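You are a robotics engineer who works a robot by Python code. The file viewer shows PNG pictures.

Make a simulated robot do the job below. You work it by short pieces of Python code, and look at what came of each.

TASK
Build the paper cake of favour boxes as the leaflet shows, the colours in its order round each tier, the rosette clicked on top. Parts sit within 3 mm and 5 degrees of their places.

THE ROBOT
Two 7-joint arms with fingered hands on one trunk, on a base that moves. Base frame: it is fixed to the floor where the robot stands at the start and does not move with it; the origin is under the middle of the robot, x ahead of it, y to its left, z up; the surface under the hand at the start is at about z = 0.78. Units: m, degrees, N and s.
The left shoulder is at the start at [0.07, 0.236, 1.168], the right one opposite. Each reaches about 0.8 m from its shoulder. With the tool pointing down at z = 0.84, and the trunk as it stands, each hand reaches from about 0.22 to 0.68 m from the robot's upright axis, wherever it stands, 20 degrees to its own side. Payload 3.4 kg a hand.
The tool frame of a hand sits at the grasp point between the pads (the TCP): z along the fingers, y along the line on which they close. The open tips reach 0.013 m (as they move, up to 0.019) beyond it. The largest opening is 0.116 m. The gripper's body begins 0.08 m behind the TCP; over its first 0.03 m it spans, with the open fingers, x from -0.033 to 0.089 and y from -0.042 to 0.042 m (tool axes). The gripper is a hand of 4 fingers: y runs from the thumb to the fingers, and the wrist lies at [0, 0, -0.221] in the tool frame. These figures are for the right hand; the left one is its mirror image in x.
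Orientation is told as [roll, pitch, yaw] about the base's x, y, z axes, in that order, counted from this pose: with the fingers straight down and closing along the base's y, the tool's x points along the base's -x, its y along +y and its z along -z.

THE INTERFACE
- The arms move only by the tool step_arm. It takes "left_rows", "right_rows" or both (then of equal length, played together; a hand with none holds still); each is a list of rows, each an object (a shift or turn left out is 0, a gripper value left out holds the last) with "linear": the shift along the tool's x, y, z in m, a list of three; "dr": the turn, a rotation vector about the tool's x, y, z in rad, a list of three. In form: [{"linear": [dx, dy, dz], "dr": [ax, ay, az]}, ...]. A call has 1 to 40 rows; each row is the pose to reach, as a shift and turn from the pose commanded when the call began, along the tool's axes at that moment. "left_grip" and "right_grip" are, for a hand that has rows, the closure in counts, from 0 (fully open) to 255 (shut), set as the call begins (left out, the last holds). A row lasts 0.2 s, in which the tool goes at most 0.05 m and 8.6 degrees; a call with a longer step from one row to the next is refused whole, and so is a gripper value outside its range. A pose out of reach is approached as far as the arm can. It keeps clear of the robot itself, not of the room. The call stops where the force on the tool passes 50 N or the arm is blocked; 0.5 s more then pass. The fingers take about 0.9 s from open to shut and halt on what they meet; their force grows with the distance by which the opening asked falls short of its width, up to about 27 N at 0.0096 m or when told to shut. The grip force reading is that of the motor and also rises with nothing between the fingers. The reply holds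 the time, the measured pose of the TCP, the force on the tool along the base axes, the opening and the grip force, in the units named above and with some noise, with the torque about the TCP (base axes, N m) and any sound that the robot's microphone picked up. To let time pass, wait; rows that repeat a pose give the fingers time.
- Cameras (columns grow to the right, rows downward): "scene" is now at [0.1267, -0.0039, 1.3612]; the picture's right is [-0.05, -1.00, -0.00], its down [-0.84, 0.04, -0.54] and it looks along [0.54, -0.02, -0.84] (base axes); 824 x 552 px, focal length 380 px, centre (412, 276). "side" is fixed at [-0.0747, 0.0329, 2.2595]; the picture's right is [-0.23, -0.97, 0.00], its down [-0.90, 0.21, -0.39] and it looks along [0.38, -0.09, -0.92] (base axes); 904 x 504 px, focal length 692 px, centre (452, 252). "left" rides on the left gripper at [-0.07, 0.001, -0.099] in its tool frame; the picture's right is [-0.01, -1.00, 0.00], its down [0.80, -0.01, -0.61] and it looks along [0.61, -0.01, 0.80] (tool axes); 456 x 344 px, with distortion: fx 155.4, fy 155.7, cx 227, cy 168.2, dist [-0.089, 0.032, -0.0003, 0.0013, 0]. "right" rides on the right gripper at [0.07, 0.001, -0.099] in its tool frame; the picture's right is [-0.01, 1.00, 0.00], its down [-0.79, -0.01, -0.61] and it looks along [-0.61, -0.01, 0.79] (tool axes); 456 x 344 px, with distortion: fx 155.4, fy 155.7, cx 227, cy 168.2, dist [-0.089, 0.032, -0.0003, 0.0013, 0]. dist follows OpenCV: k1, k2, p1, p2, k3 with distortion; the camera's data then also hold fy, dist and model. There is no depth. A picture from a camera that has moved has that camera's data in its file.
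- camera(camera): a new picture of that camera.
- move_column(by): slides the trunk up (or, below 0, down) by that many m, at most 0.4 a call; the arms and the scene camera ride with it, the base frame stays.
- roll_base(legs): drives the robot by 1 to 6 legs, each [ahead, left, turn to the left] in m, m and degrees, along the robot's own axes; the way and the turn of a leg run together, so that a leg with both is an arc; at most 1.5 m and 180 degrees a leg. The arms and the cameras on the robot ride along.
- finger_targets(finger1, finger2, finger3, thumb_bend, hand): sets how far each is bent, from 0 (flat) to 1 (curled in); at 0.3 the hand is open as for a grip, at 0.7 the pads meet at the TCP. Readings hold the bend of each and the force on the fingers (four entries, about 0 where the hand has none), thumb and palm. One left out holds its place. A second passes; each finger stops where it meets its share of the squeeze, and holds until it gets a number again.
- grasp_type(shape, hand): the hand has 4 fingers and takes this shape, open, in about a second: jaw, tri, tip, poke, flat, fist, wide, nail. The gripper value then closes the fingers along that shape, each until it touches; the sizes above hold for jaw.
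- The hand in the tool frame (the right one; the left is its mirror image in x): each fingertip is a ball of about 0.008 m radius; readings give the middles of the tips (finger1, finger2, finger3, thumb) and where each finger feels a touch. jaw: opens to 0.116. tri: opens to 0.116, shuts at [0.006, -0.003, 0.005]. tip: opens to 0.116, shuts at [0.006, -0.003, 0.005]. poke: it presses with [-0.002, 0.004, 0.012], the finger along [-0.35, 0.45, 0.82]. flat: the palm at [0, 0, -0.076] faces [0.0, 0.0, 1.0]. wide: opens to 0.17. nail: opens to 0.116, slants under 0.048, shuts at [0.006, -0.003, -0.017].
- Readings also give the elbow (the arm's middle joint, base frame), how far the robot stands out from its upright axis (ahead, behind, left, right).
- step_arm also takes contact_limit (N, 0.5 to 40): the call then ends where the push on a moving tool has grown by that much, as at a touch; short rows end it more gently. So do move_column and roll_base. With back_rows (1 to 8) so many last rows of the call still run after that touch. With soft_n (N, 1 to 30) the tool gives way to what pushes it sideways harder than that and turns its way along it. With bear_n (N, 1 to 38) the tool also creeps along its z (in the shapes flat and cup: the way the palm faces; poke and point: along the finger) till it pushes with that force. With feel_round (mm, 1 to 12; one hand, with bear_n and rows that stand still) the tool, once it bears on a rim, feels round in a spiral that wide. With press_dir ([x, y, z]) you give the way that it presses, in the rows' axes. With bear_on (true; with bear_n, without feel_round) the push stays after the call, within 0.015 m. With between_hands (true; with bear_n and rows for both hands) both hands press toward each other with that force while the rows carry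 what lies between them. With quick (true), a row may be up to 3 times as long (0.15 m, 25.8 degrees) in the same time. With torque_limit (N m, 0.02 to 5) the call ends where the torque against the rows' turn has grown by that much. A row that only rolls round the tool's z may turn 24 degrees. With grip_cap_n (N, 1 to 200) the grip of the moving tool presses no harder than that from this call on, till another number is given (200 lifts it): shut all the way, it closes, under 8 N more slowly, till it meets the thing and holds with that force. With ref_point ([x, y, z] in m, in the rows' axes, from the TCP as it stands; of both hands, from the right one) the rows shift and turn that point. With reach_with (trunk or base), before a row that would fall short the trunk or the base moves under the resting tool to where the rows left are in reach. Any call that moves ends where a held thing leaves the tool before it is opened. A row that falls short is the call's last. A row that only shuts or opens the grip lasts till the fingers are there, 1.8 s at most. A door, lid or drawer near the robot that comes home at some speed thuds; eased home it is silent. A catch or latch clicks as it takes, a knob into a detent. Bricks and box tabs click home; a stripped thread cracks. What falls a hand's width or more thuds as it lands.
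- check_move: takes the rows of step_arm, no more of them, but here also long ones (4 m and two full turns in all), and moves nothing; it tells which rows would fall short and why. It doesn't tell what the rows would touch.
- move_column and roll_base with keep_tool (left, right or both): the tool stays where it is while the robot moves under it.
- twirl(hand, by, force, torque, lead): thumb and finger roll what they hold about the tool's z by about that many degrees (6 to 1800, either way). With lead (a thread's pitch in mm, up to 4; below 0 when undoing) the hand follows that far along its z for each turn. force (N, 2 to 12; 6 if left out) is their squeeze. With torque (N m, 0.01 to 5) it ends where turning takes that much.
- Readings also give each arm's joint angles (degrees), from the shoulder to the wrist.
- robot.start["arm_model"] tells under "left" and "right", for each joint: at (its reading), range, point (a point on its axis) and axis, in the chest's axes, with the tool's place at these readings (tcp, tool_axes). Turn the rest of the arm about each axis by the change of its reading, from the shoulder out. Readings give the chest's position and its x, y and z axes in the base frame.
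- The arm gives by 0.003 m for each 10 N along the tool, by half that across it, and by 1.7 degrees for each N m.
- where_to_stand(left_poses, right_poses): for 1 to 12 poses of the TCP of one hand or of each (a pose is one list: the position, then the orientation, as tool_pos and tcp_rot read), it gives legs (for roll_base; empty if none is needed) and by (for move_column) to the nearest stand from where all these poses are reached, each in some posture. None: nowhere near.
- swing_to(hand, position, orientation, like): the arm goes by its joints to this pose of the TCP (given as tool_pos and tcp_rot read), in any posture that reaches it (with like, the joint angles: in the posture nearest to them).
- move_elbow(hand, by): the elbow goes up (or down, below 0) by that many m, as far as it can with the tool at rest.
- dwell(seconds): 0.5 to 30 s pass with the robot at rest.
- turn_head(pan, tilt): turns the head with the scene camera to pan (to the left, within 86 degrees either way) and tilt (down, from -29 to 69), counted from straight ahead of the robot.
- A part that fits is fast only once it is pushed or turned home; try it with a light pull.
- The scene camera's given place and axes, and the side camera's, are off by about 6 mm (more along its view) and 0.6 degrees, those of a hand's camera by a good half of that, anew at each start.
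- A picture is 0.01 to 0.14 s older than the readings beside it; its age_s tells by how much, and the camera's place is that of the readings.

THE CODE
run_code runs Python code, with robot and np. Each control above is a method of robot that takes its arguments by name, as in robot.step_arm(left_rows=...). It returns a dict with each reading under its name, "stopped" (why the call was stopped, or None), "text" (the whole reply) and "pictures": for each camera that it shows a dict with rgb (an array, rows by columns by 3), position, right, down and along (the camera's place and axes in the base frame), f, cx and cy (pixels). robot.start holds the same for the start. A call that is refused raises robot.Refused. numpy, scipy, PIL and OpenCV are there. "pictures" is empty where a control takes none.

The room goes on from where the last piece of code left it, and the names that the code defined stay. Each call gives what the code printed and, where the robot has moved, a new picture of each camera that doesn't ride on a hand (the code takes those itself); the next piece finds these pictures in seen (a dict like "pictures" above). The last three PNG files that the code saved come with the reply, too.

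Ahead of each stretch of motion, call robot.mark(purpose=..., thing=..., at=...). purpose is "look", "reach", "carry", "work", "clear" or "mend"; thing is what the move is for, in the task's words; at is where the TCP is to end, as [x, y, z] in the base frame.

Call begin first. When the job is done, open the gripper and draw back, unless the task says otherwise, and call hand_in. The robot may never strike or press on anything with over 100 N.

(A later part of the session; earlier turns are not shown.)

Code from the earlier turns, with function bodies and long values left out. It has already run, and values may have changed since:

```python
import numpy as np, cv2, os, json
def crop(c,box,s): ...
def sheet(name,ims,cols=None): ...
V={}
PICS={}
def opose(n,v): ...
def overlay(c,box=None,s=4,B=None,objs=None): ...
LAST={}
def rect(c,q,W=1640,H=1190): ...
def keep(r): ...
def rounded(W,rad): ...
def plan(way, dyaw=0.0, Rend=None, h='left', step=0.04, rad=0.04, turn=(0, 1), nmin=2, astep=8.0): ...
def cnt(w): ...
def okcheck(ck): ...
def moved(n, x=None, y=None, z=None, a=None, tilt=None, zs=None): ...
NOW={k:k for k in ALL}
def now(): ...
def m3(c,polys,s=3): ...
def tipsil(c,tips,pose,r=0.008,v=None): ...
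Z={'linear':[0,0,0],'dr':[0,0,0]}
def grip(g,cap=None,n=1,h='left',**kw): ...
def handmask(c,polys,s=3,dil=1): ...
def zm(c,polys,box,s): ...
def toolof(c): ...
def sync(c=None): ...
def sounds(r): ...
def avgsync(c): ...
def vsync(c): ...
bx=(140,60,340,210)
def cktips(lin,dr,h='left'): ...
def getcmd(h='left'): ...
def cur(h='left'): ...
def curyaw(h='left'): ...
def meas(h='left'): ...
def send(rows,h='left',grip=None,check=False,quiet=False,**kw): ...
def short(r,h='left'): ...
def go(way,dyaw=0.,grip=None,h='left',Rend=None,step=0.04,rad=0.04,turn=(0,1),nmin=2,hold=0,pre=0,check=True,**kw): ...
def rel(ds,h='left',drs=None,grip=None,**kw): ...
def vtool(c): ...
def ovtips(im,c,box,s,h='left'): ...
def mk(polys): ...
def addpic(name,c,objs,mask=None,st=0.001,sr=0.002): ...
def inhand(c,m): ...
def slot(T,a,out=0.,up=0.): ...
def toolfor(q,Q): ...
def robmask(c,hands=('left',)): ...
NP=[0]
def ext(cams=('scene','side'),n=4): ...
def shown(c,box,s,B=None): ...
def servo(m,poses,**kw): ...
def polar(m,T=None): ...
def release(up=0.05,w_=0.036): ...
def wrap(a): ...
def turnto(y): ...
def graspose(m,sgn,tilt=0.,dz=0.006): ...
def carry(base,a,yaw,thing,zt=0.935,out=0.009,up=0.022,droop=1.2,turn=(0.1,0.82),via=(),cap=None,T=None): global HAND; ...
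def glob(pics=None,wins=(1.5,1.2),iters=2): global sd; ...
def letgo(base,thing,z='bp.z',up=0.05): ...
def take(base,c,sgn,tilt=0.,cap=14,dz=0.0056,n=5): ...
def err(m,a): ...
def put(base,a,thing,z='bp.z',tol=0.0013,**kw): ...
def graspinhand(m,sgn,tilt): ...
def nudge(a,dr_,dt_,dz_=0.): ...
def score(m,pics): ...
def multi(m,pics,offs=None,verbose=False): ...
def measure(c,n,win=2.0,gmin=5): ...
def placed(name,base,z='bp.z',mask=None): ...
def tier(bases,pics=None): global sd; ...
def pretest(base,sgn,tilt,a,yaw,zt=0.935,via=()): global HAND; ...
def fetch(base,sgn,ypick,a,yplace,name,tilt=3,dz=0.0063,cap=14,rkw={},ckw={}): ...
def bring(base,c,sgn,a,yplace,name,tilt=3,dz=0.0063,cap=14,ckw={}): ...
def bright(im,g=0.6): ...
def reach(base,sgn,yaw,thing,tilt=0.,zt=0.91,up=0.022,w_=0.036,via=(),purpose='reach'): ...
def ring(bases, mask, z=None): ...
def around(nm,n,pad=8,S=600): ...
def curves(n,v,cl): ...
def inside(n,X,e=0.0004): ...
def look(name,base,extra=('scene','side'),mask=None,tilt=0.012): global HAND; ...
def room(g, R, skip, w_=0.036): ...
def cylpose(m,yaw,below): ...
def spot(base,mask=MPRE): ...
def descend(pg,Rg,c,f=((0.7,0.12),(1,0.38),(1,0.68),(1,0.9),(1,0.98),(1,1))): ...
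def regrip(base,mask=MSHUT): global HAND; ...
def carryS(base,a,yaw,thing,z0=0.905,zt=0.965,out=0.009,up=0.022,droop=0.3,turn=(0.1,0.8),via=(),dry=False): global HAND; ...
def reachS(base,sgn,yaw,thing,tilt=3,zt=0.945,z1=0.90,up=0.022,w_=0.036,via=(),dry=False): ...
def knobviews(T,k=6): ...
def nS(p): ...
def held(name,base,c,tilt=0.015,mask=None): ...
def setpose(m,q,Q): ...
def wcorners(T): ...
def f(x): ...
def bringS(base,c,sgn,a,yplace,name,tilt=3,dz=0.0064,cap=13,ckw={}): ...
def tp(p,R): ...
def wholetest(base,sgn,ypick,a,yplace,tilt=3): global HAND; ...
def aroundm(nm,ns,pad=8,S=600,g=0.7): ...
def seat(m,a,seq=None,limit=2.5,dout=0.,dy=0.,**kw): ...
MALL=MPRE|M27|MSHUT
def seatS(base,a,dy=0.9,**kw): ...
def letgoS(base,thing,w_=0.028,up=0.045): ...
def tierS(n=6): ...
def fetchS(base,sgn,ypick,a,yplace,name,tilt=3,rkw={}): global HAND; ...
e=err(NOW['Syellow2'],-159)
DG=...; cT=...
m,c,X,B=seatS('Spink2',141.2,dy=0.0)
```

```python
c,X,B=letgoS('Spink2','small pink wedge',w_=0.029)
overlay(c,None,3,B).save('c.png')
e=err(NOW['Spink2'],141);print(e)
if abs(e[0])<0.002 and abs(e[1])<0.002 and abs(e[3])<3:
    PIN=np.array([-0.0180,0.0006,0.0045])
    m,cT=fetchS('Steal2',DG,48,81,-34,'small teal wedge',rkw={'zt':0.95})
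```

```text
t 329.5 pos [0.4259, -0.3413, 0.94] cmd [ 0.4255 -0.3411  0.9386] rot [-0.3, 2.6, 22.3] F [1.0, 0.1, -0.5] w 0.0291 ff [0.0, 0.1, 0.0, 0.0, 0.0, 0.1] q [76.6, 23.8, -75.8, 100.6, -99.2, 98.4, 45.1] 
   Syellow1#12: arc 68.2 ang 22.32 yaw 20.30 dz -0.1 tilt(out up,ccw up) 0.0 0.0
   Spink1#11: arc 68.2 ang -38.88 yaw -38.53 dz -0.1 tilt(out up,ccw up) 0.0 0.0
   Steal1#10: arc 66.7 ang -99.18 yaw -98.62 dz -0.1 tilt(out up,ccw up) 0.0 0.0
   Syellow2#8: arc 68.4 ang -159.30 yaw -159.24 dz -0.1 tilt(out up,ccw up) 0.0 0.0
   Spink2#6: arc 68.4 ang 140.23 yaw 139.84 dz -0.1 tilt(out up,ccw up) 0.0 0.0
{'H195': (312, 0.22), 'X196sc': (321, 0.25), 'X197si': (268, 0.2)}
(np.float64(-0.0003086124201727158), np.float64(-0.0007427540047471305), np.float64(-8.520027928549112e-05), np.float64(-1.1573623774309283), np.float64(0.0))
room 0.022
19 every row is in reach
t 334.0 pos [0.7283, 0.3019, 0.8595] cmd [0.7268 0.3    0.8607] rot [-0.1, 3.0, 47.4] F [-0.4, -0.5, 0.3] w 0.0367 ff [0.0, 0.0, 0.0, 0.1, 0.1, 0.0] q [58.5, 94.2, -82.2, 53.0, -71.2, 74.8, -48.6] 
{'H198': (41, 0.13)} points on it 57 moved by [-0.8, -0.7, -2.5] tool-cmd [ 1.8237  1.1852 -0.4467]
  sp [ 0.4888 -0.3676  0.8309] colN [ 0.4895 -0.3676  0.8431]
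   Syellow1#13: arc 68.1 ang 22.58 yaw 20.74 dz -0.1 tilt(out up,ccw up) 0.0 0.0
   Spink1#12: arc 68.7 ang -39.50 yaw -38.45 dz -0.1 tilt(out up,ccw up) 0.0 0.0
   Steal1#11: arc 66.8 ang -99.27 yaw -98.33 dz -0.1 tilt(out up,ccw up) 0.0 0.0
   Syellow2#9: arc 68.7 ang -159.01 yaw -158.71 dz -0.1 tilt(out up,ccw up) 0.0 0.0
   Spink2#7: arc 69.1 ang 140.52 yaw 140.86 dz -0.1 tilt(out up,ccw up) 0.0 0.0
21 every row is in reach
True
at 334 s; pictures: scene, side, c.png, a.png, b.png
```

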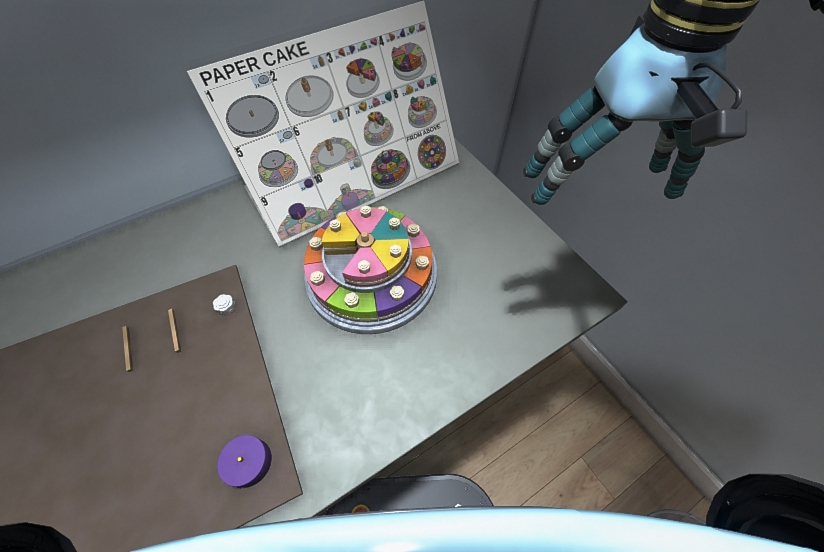

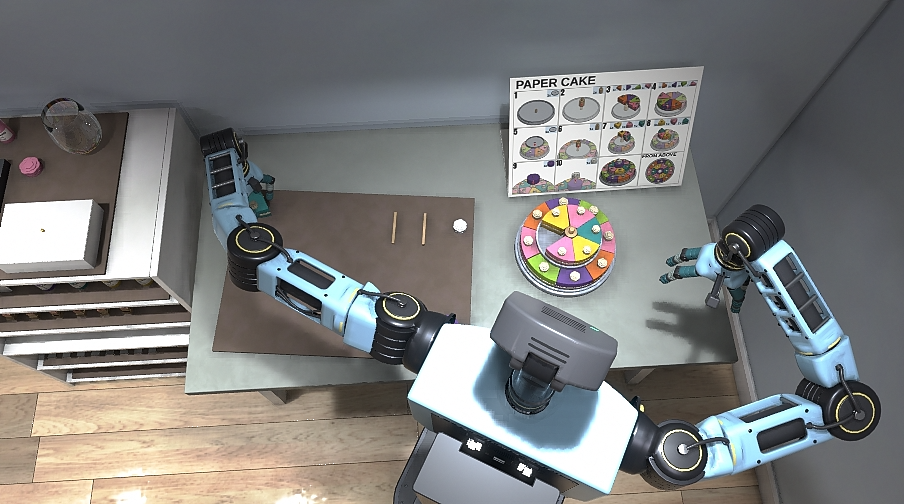

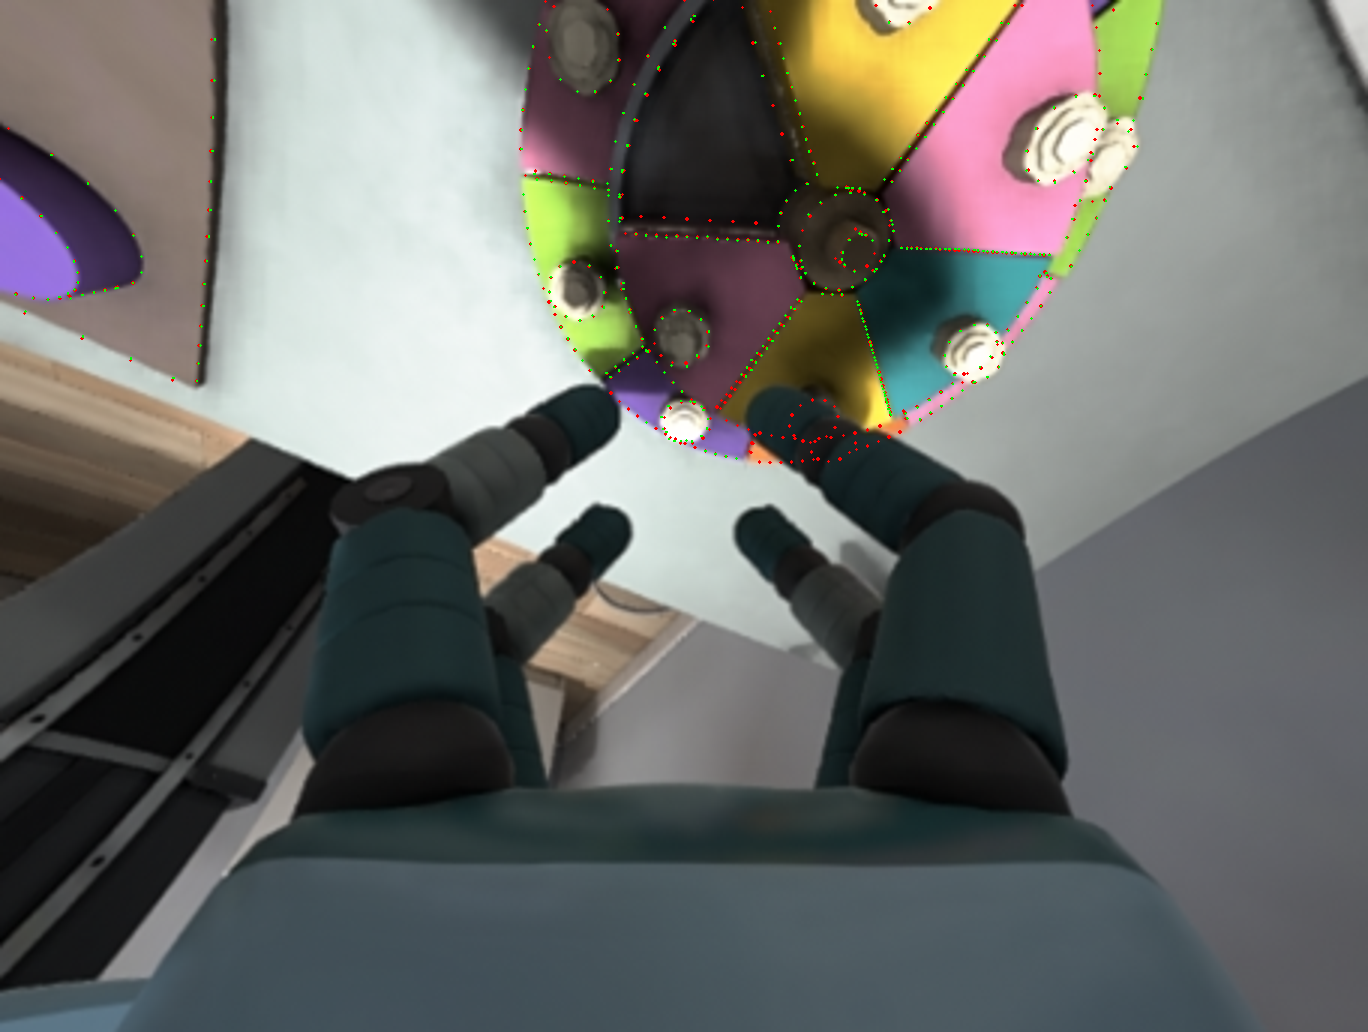

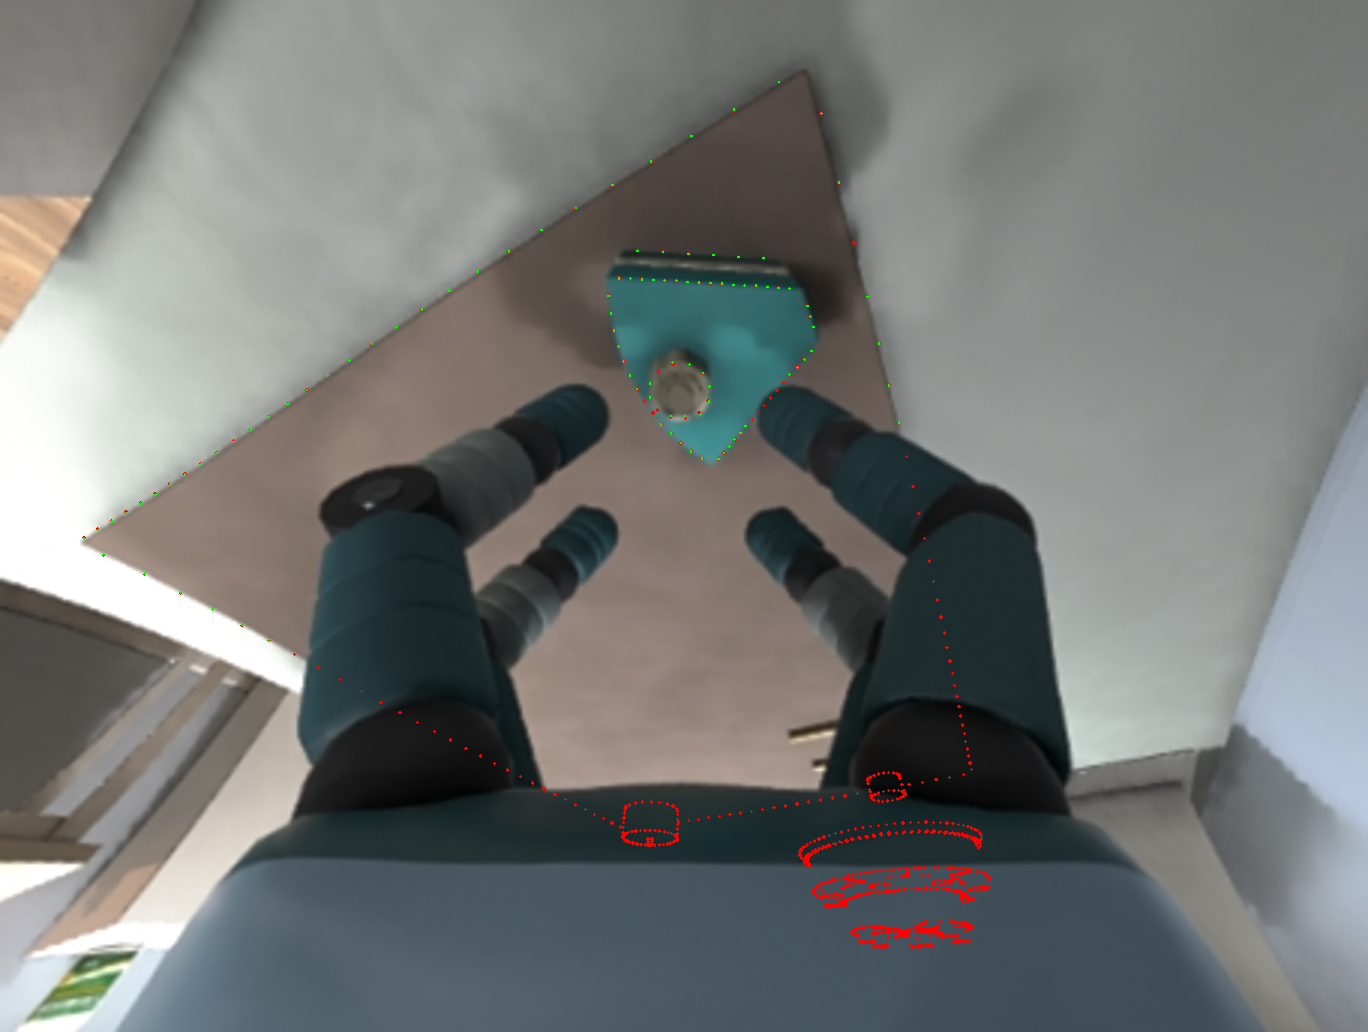

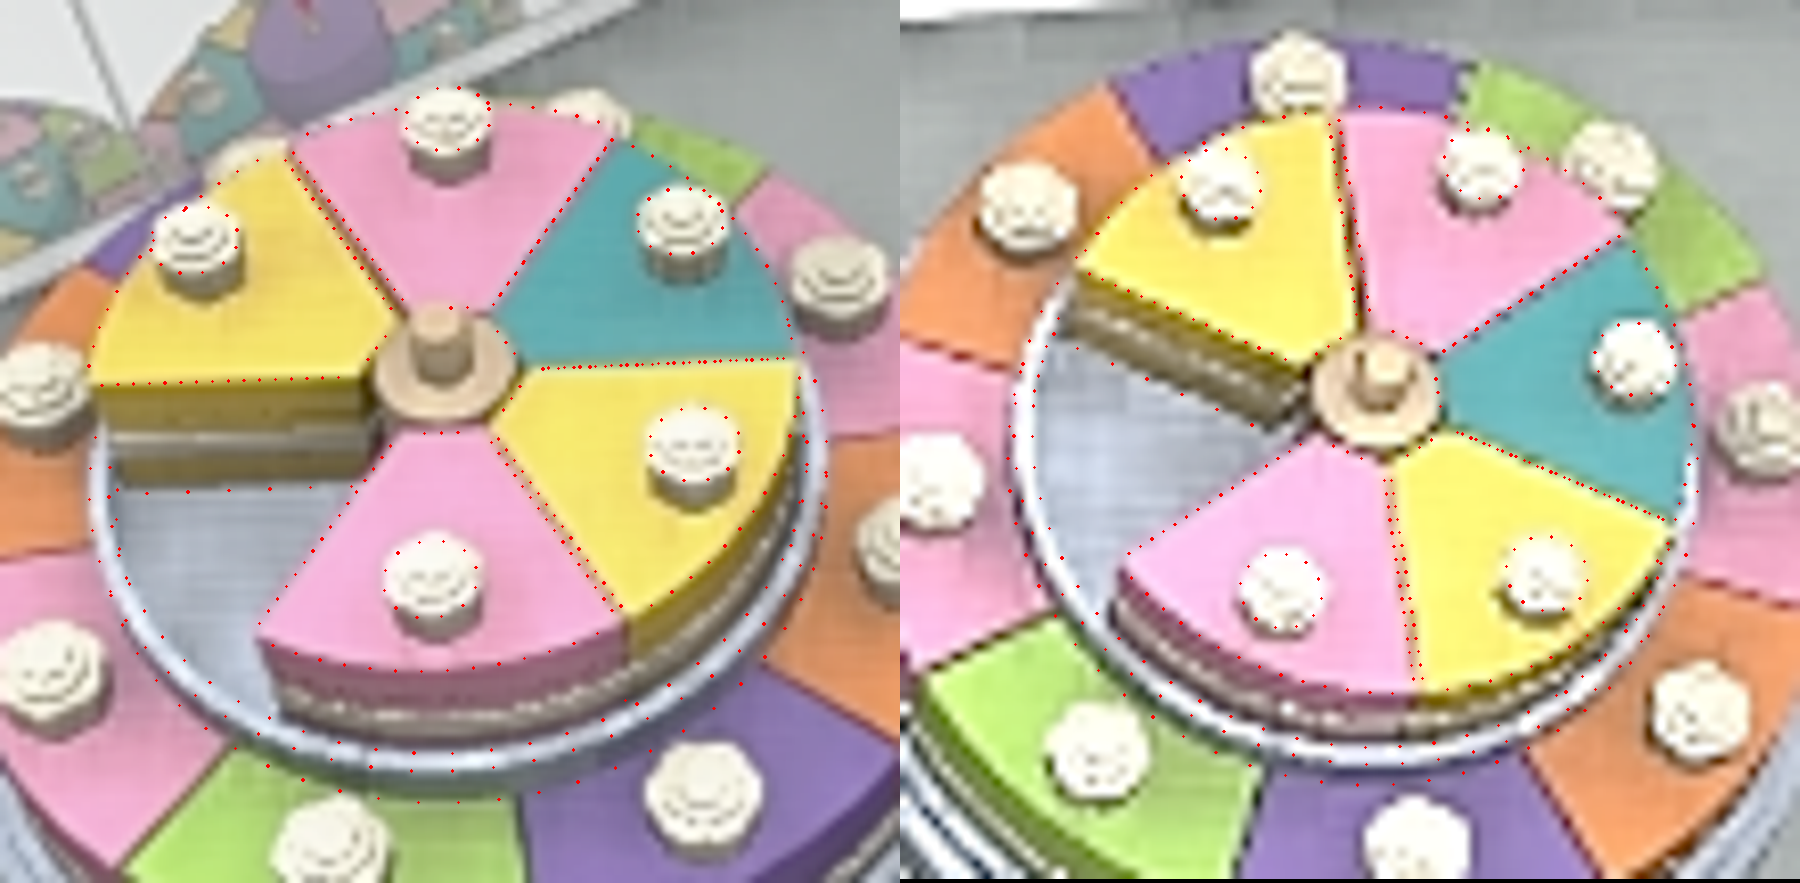

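```python
def gaps(qa,Qa,qb,Qb):
    # a is the ccw neighbour of b: gap between a's cw face and b's ccw face at the arc and at the tip (mm)
    C=wcorners('S')[:4];A=qa+C@Qa.T;Bb=qb+C@Qb.T;d=(A[0]-A[1])[:2];d/=np.linalg.norm(d);n=np.array([d[1],-d[0]])
    return [round(float((Bb[i]-A[1])[:2]@n*1000),1) for i in(3,2)]
P=lambda b:opose(NOW[b],V)
order=['Syellow1','Spink1','Steal1','Syellow2','Spink2']
for a_,b_2 in zip(order,order[1:]): print(a_,b_2,gaps(*P(a_),*P(b_2)))
for a in(81,81.5):
  for out in (0,0.002,0.004):
    s=slot('S',a,out);print(a,out,'pink2|teal',gaps(*P('Spink2'),*s),'teal|yellow1',gaps(*s,*P('Syellow1')))
```

```text
Syellow1 Spink1 [2.2, 3.0]
Spink1 Steal1 [-0.1, 0.0]
Steal1 Syellow2 [0.1, -0.2]
Syellow2 Spink2 [1.9, 1.5]
81 0 pink2|teal [0.8, 1.0] teal|yellow1 [-0.4, -0.6]
81 0.002 pink2|teal [1.8, 2.0] teal|yellow1 [0.6, 0.4]
81 0.004 pink2|teal [2.8, 3.0] teal|yellow1 [1.6, 1.4]
81.5 0 pink2|teal [0.2, 0.9] teal|yellow1 [0.2, -0.4]
81.5 0.002 pink2|teal [1.2, 1.9] teal|yellow1 [1.2, 0.6]
81.5 0.004 pink2|teal [2.2, 2.8] teal|yellow1 [2.2, 1.6]
at 334 s; pictures: none, as the robot has not moved
```

```python
m=bringS('Steal2',cT,DG,81.2,-34,'small teal wedge',ckw={'out':0.013})
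```

```text
t 336.1 pos [0.7242, 0.2994, 0.8406] cmd [0.7241 0.2981 0.8396] rot [-0.1, 3.0, 47.4] F [0.3, 0.2, 0.3] w 0.0367 ff [0.2, 0.1, 0.1, 0.0, 0.0, 0.1] q [56.4, 93.8, -84.5, 54.1, -68.7, 71.0, -48.3] 
t 338.6 pos [0.7242, 0.2993, 0.8406] cmd [0.7241 0.2981 0.8396] rot [-0.1, 3.0, 47.4] F [-0.3, 1.0, -0.4] w 0.0072 ff [0.4, 0.0, 0.1, 0.1, 0.2, 0.1] q [56.4, 93.8, -84.5, 54.1, -68.7, 71.0, -48.4] 
  touch [[-0.0197, 0.0092, 0.0048], None, None, [-0.0204, -0.0084, 0.0042]] 5.6 [[-0.0183, 0.0165, 0.005], [0.0194, 0.0066, 0.0047], [0.0189, -0.008, 0.0054], [-0.0172, -0.0149, 0.0044]]
{'H201': (38, 0.13)} shifted [-0.1, 0.9, 4.2] in hand [-0.0231  0.0012  0.0513] [   2.664     1.3746 -117.2916]
WEAK GRIP
at 339 s; pictures: scene, side, b.png
```

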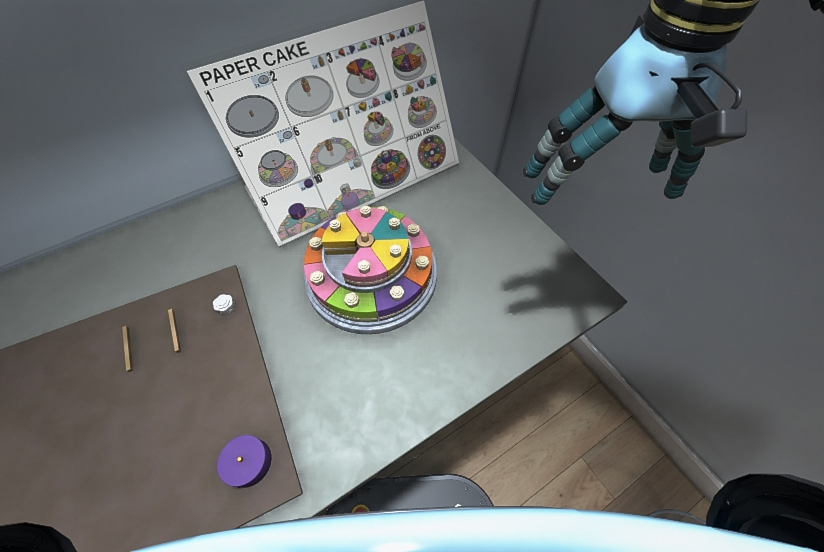

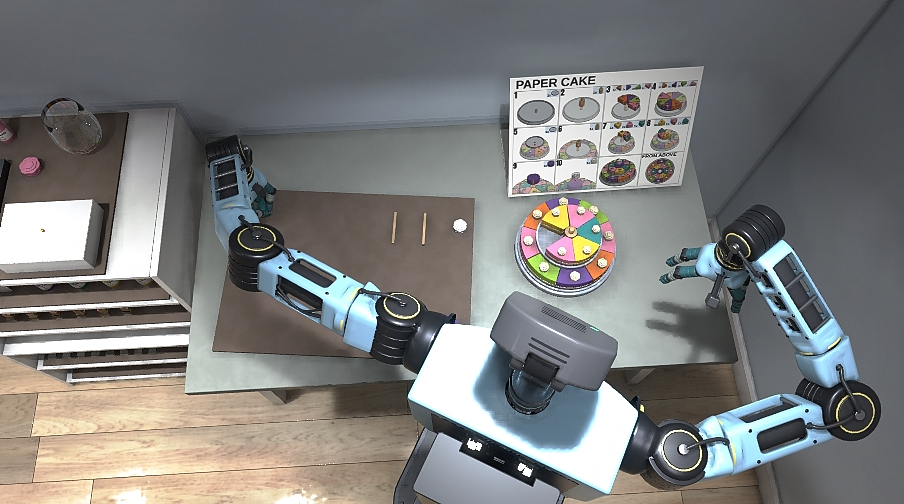

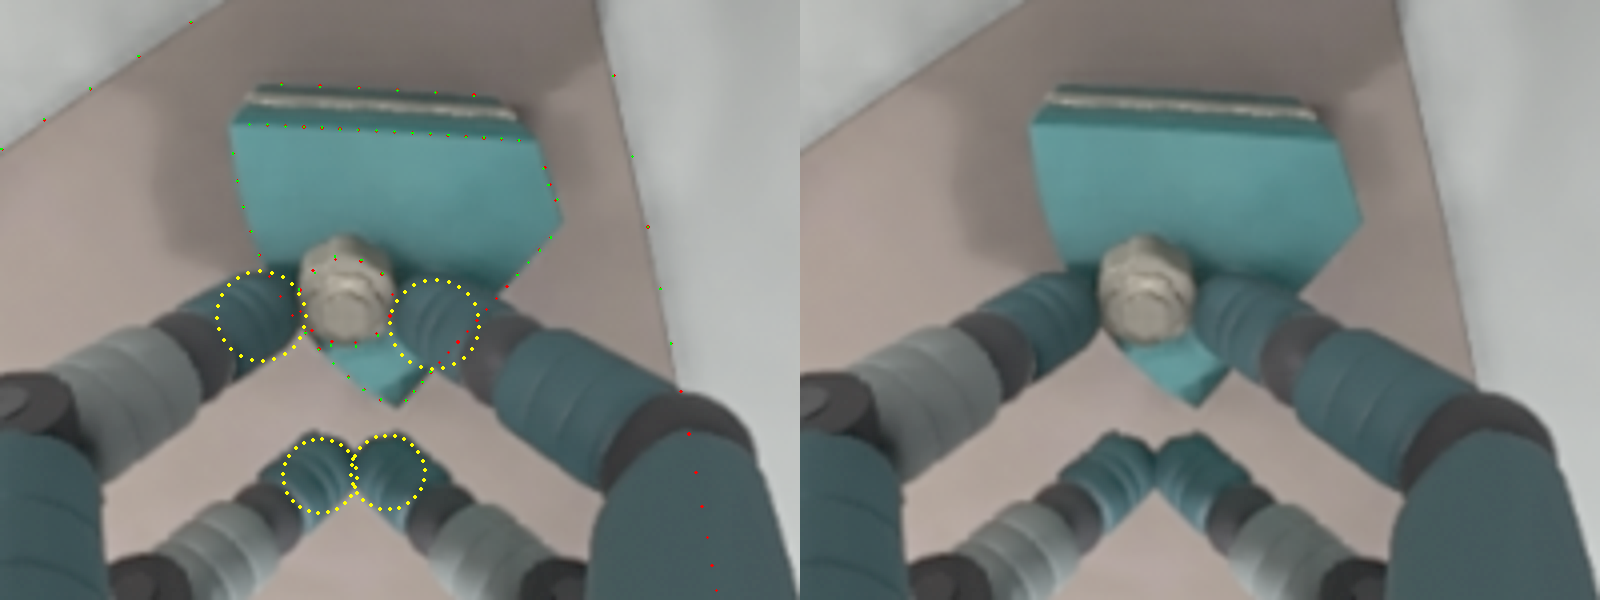

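```python
m=NOW['Steal2'];c=PICS['H201'];PIN=np.array([-0.0183,0.0006,0.0045])
pg,Rg=graspose(m,DG,3,0.0063);d=pg-vtool(c)[0];print(d)
robot.mark(purpose='mend',thing='small teal wedge',at=[float(x) for x in pg])
r=rel([d*0,d*0.5,d,d],grip=cnt(0.028))
m,c,B=spot('Steal2',MALL);pg,Rg=graspose(m,DG,3,0.0063);d=pg-vtool(c)[0];print('left over (tool axes)',Rg.T@d*1000);cT=c
sheet('b.png',[bright(ovtips(overlay(c,bx,4,B),c,bx,4)),bright(crop(c,bx,4))])
```

```text
[ 0.0012  0.0021 -0.0015]
t 340.2 pos [0.7249, 0.2996, 0.8376] cmd [0.7253 0.3002 0.8381] rot [-0.2, 3.0, 47.3] F [-0.1, -0.6, 0.5] w 0.0303 ff [0.0, 0.0, 0.1, 0.0, 0.9, 0.0] q [56.3, 93.1, -84.5, 52.6, -68.3, 71.1, -49.2] 
{'H202': (34, 0.13)} points on it 49 moved by [1.2, 0.2, 13.8] tool-cmd [ 0.6593 -0.4604  0.6447]
left over (tool axes) [-0.862  -0.6052 -0.3221]
at 340 s; pictures: scene, side, b.png
```

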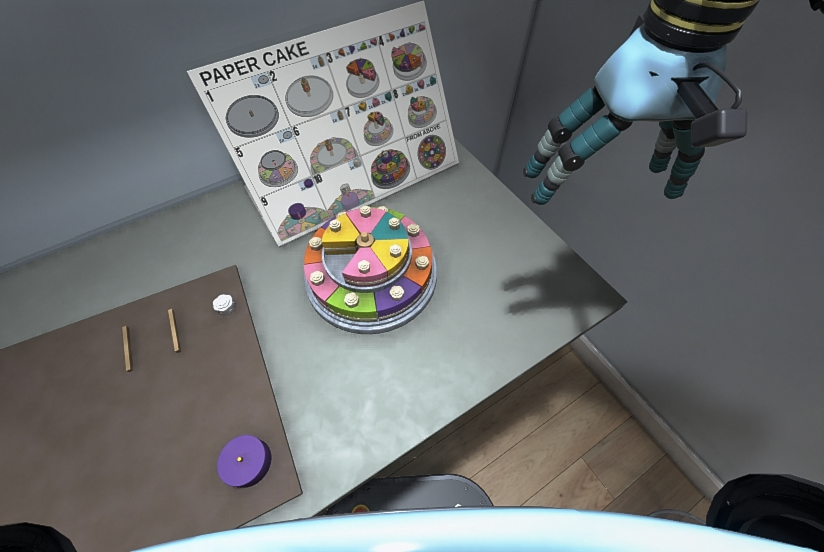

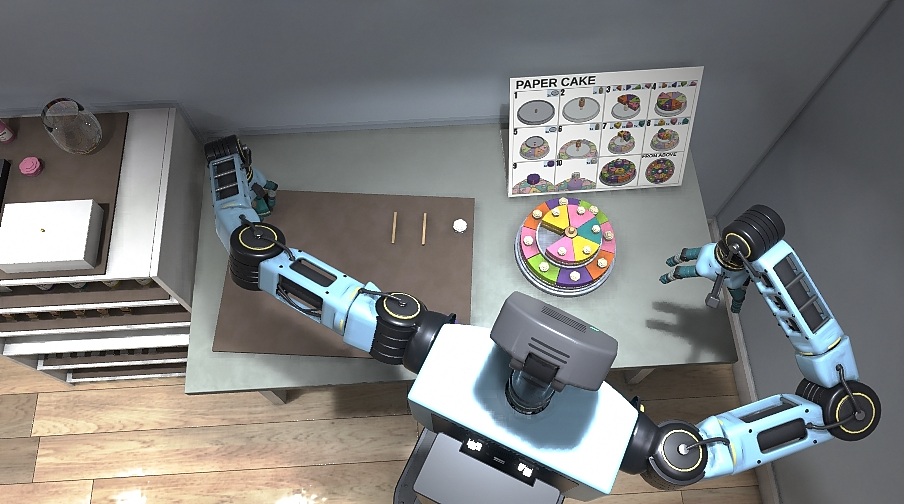

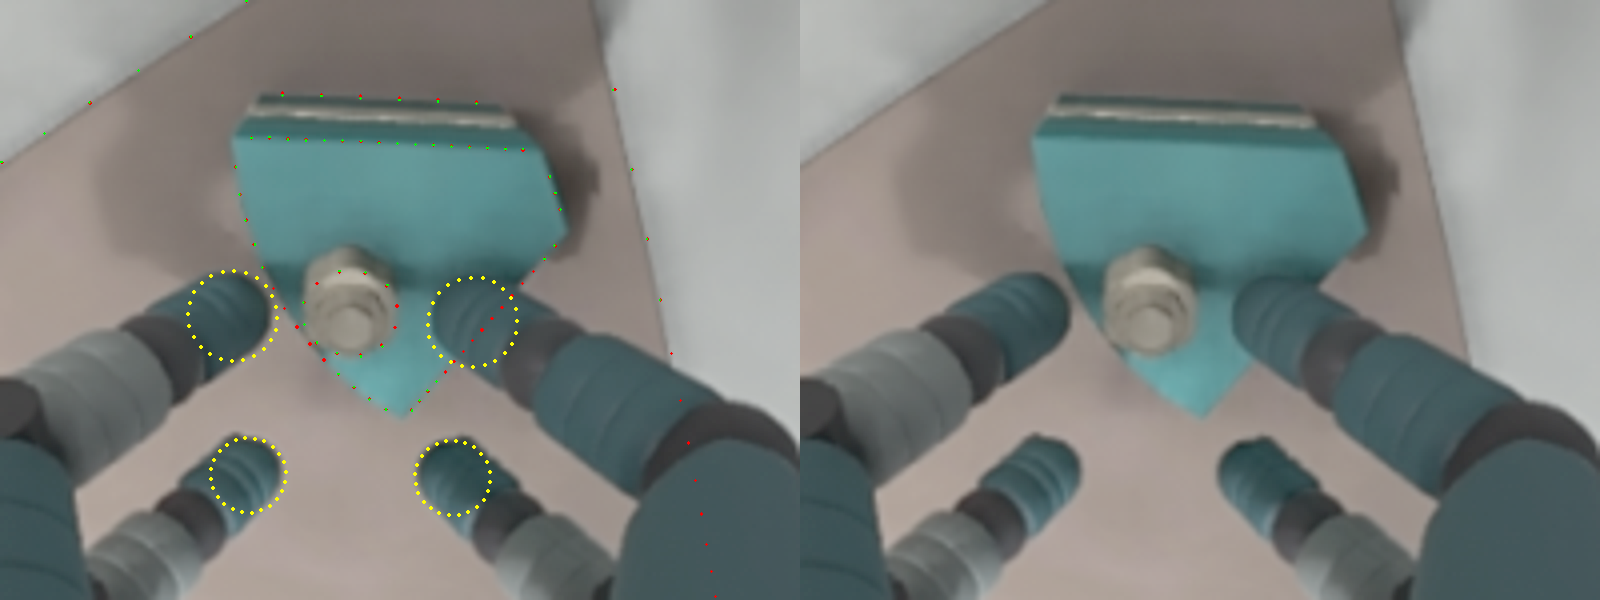

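```python
d=Rg@np.array([-0.0008,-0.0004,-0.0008])
r=rel([d,d])
r=send([Z]*5,grip=255,grip_cap_n=13);print(LAST['touch'],LAST['left_finger_force'])
m,c,B=regrip('Steal2');c0=c;B0=B
sheet('b.png',[bright(ovtips(overlay(c,bx,4,B),c,bx,4)),bright(crop(c,bx,4))])
```

```text
t 340.7 pos [0.7266, 0.3, 0.8385] cmd [0.7262 0.3006 0.8389] rot [-0.3, 3.0, 47.3] F [-0.9, -0.1, 2.2] w 0.0286 ff [0.0, 0.1, 0.0, 0.0, 1.8, 0.1] q [56.3, 93.0, -84.5, 52.3, -68.3, 71.2, -49.4] 
t 342.5 pos [0.7262, 0.3, 0.8391] cmd [0.7262 0.3006 0.8389] rot [-0.1, 2.9, 47.4] F [-0.9, -0.8, 1.1] w 0.008 ff [12.8, 0.0, 0.0, 0.1, 11.8, 0.1] q [56.3, 92.9, -84.5, 52.2, -68.4, 71.3, -49.3] 
[[-0.0199, 0.0133, 0.0059], None, None, [-0.0203, -0.0053, 0.0038]] 9.1
{'H203': (36, 0.13)} shifted [-1.6, 2.9, -16.2] in hand [-0.0219  0.0034  0.0498] [   2.6531    1.341  -117.1376]
at 343 s; pictures: scene, side, b.png
```

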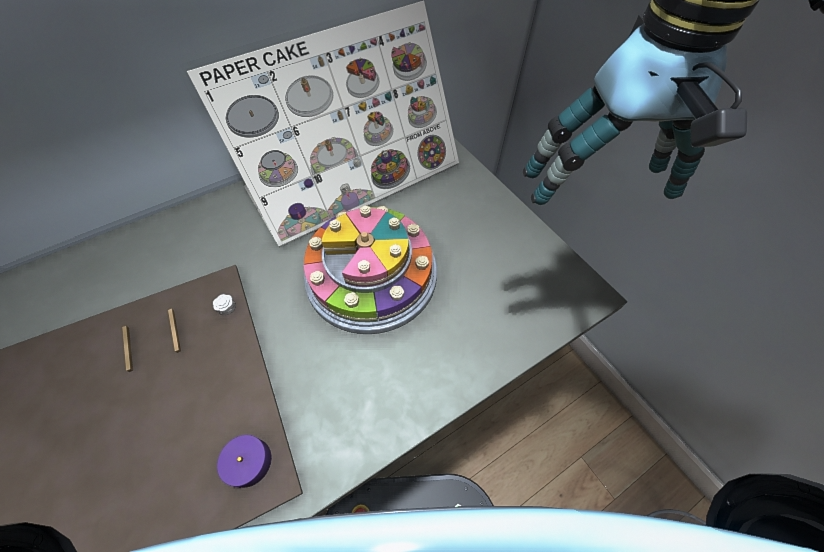

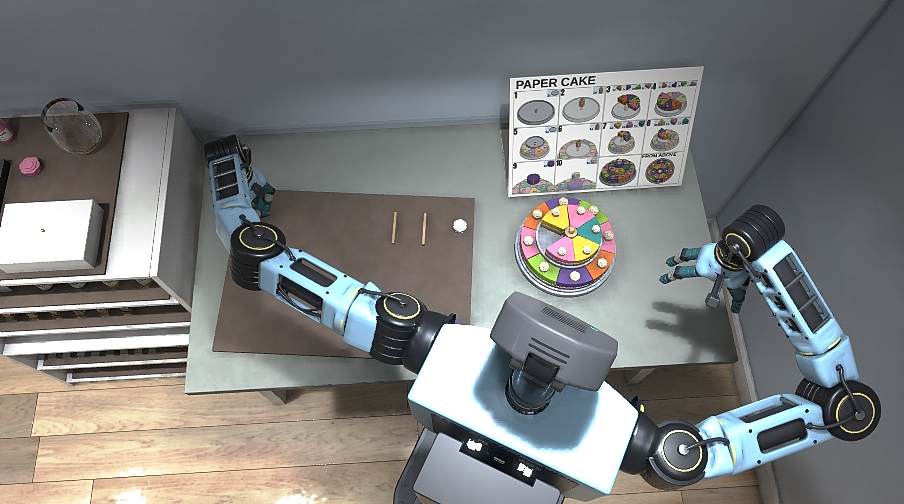

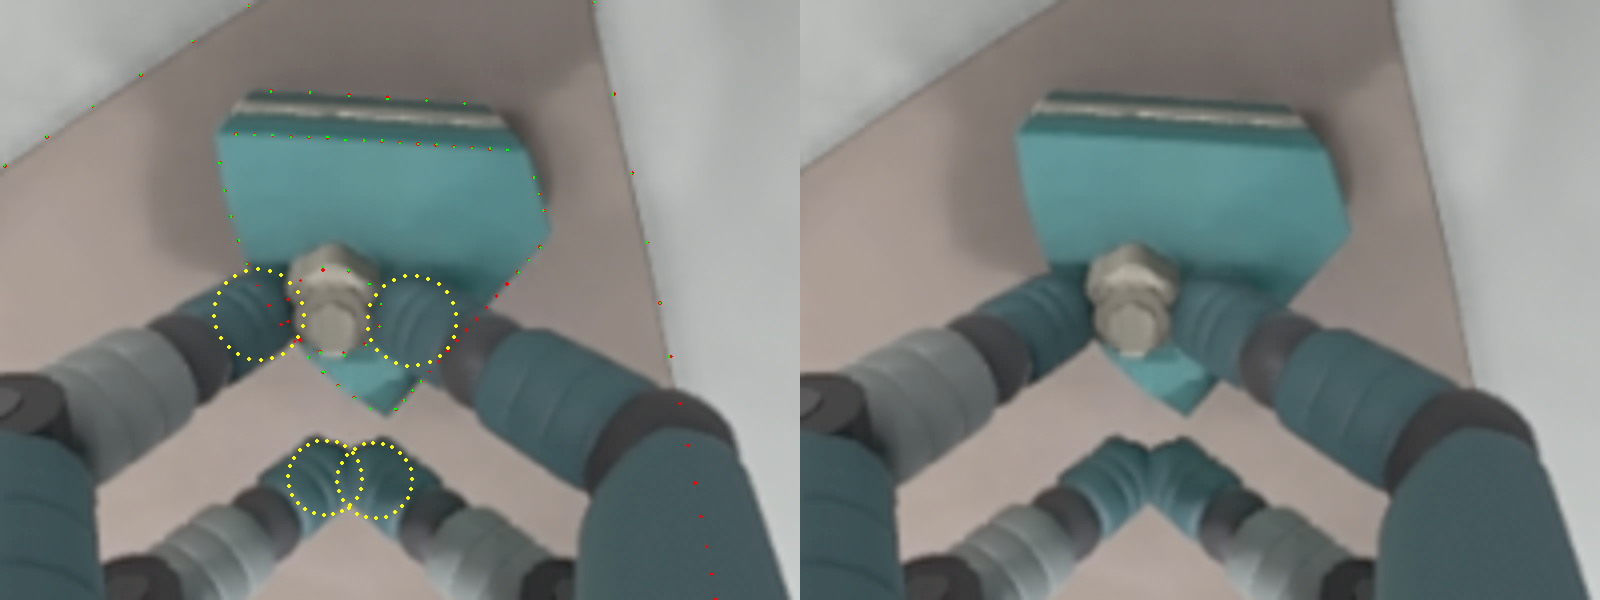

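```python
m,c,X,B=carryS('Steal2',81.2,-34,'small teal wedge',out=0.013)
overlay(c,None,3,B).save('a.png');box=(165,70,295,175)
sheet('b.png',[bright(overlay(c0,box,7,B0)),bright(overlay(c,box,7,B))])
```

```text
t 348.1 pos [0.4825, -0.2921, 0.9169] cmd [ 0.4817 -0.2914  0.9159] rot [-0.1, 2.8, -36.0] F [0.1, 0.8, -0.8] w 0.006 ff [5.7, 0.1, 0.0, 0.1, 5.3, 0.0] q [72.9, 34.2, -74.7, 102.3, -100.2, 99.0, -22.1] 
{'H204': (270, 0.39), 'X205sc': (467, 0.19), 'X206si': (392, 0.18)} [33, 33, 33, 33, 33, 9] sd [0.2, 0.2, 0.2, 3.8, 4.7, 4.3]
  tool [ 0.4822 -0.292   0.9163] in hand [-0.0231  0.0035  0.0507] [   2.4374    0.8422 -118.7868]
   Steal2#5: arc 80.7 ang 79.65 yaw 82.73 dz 21.5 tilt(out up,ccw up) 0.4 0.1
at 348 s; pictures: scene, side, a.png, b.png
```

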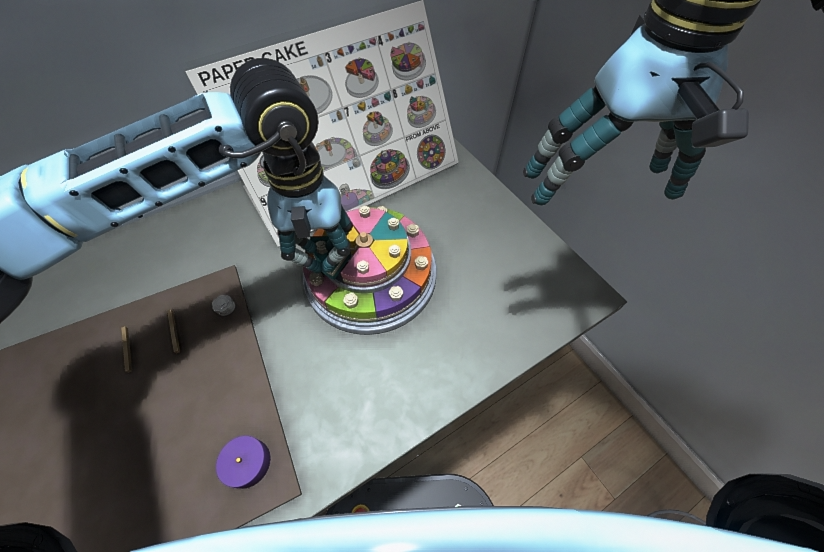

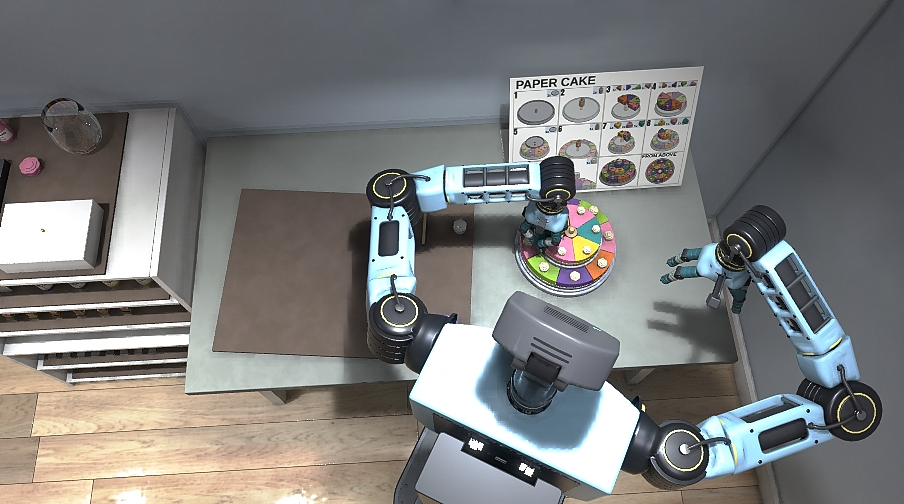

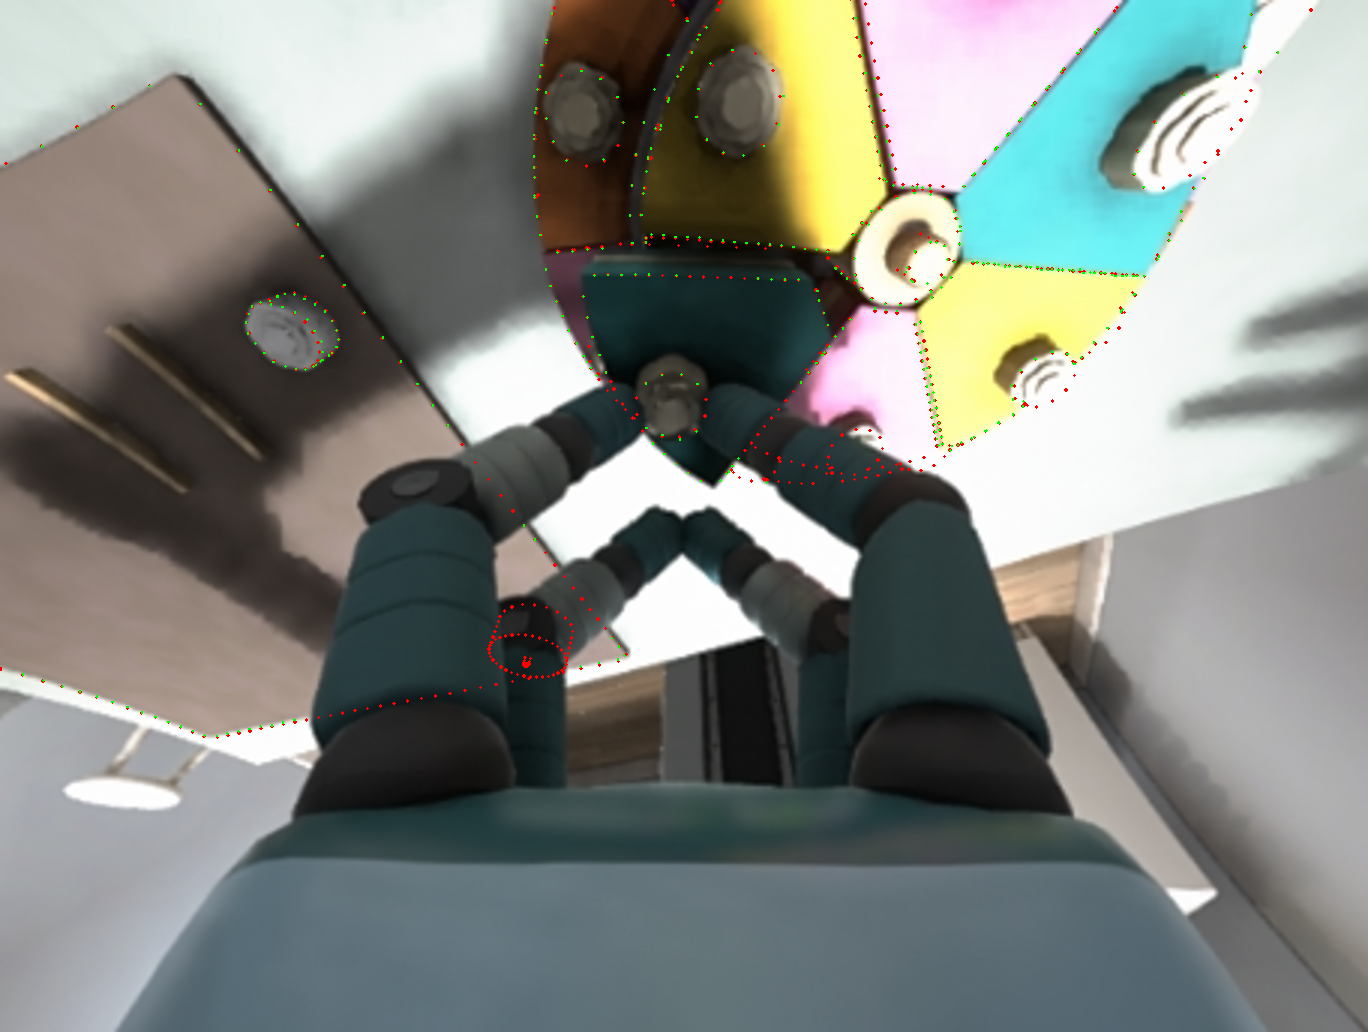

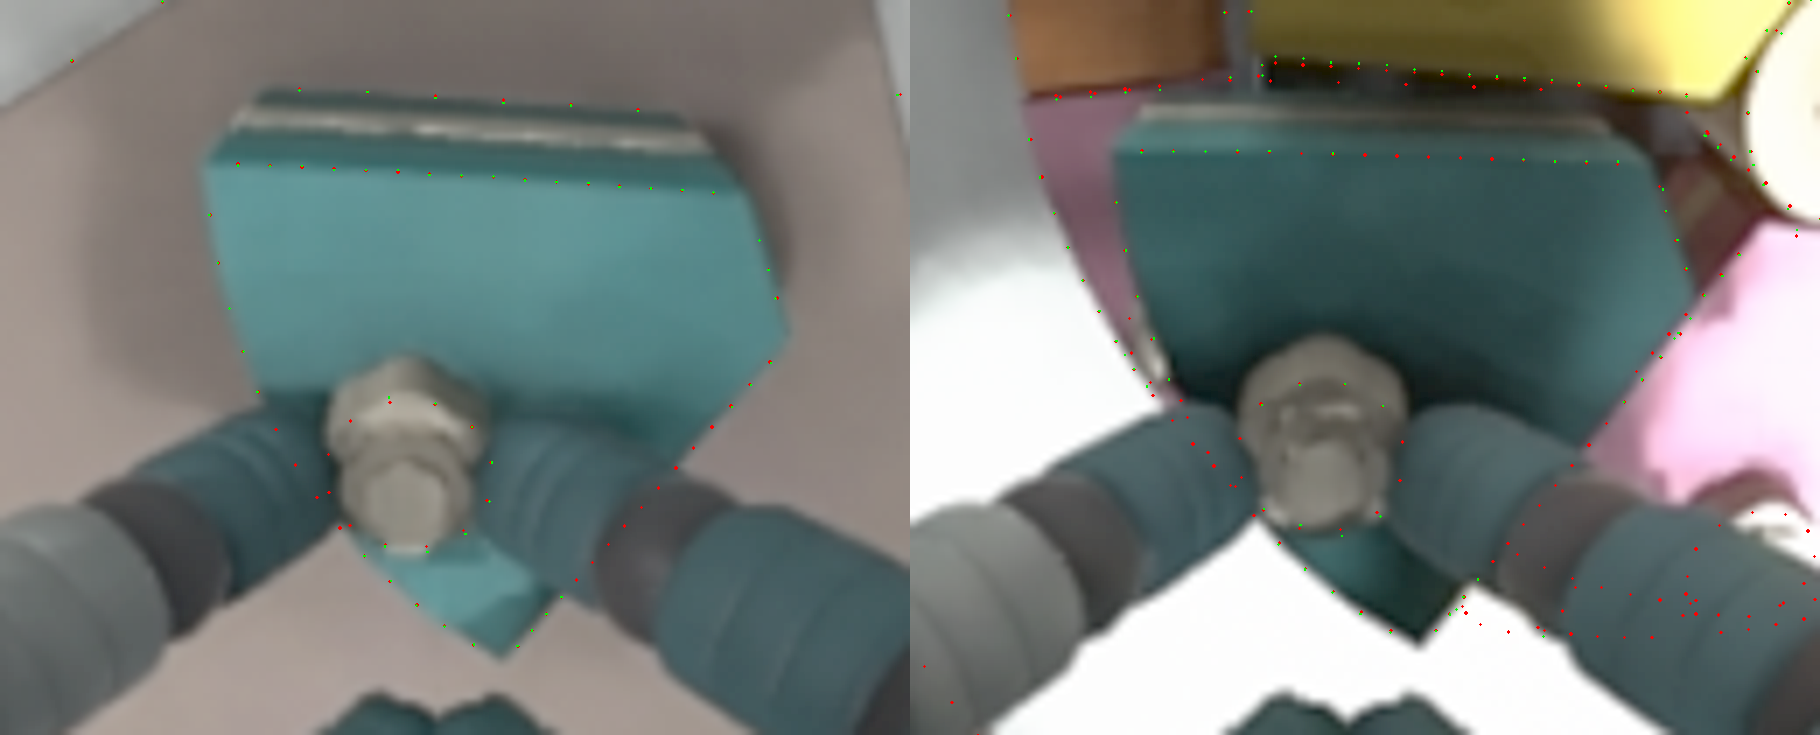

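```python
r=seat(m,81.1,seq=[(0.010,0.0195),(0.007,0.0165),(0.004,0.014),(0.0015,0.0125),(0.0002,0.012),(0,0.0115)],limit=2.0,dy=0.1)
NP[0]+=1;m,c,X,B=look(f'H{NP[0]}','Steal2');e=err(m,81.1);print('  err mm',np.array(e[:3])*1000,e[3:])
print(gaps(*P('Spink2'),*P('Steal2')),gaps(*P('Steal2'),*P('Syellow1')))
overlay(c,None,3,B).save('a.png');sheet('b.png',[bright(overlay(c,(165,40,325,175),6,B)),bright(crop(c,(165,40,325,175),6))])
```

```text
t 349.6 pos [0.4795, -0.3025, 0.9071] cmd [ 0.4784 -0.3021  0.9059] rot [-0.6, 2.6, -37.6] F [-0.2, -2.2, 0.5] w 0.006 ff [5.5, 0.1, 0.1, 0.0, 5.3, 0.0] q [72.4, 32.3, -75.6, 100.4, -101.4, 97.6, -23.7] 
{'H207': (252, 0.38), 'X208sc': (433, 0.2), 'X209si': (373, 0.19)} [29, 29, 28, 29, 29, 10] sd [0.2, 0.2, 0.2, 4.5, 4.7, 4.5]
  tool [ 0.4792 -0.3027  0.9063] in hand [-0.023   0.0036  0.0504] [   2.3931    0.7026 -118.5604]
   Steal2#6: arc 68.8 ang 80.97 yaw 80.91 dz 11.8 tilt(out up,ccw up) 0.1 0.2
  err mm [ 0.052  -0.2103 11.8417] (np.float64(-0.1871256692861607), np.float64(0.1671574544754274))
[1.0, 1.1] [-0.5, -0.6]
at 350 s; pictures: scene, side, a.png, b.png
```

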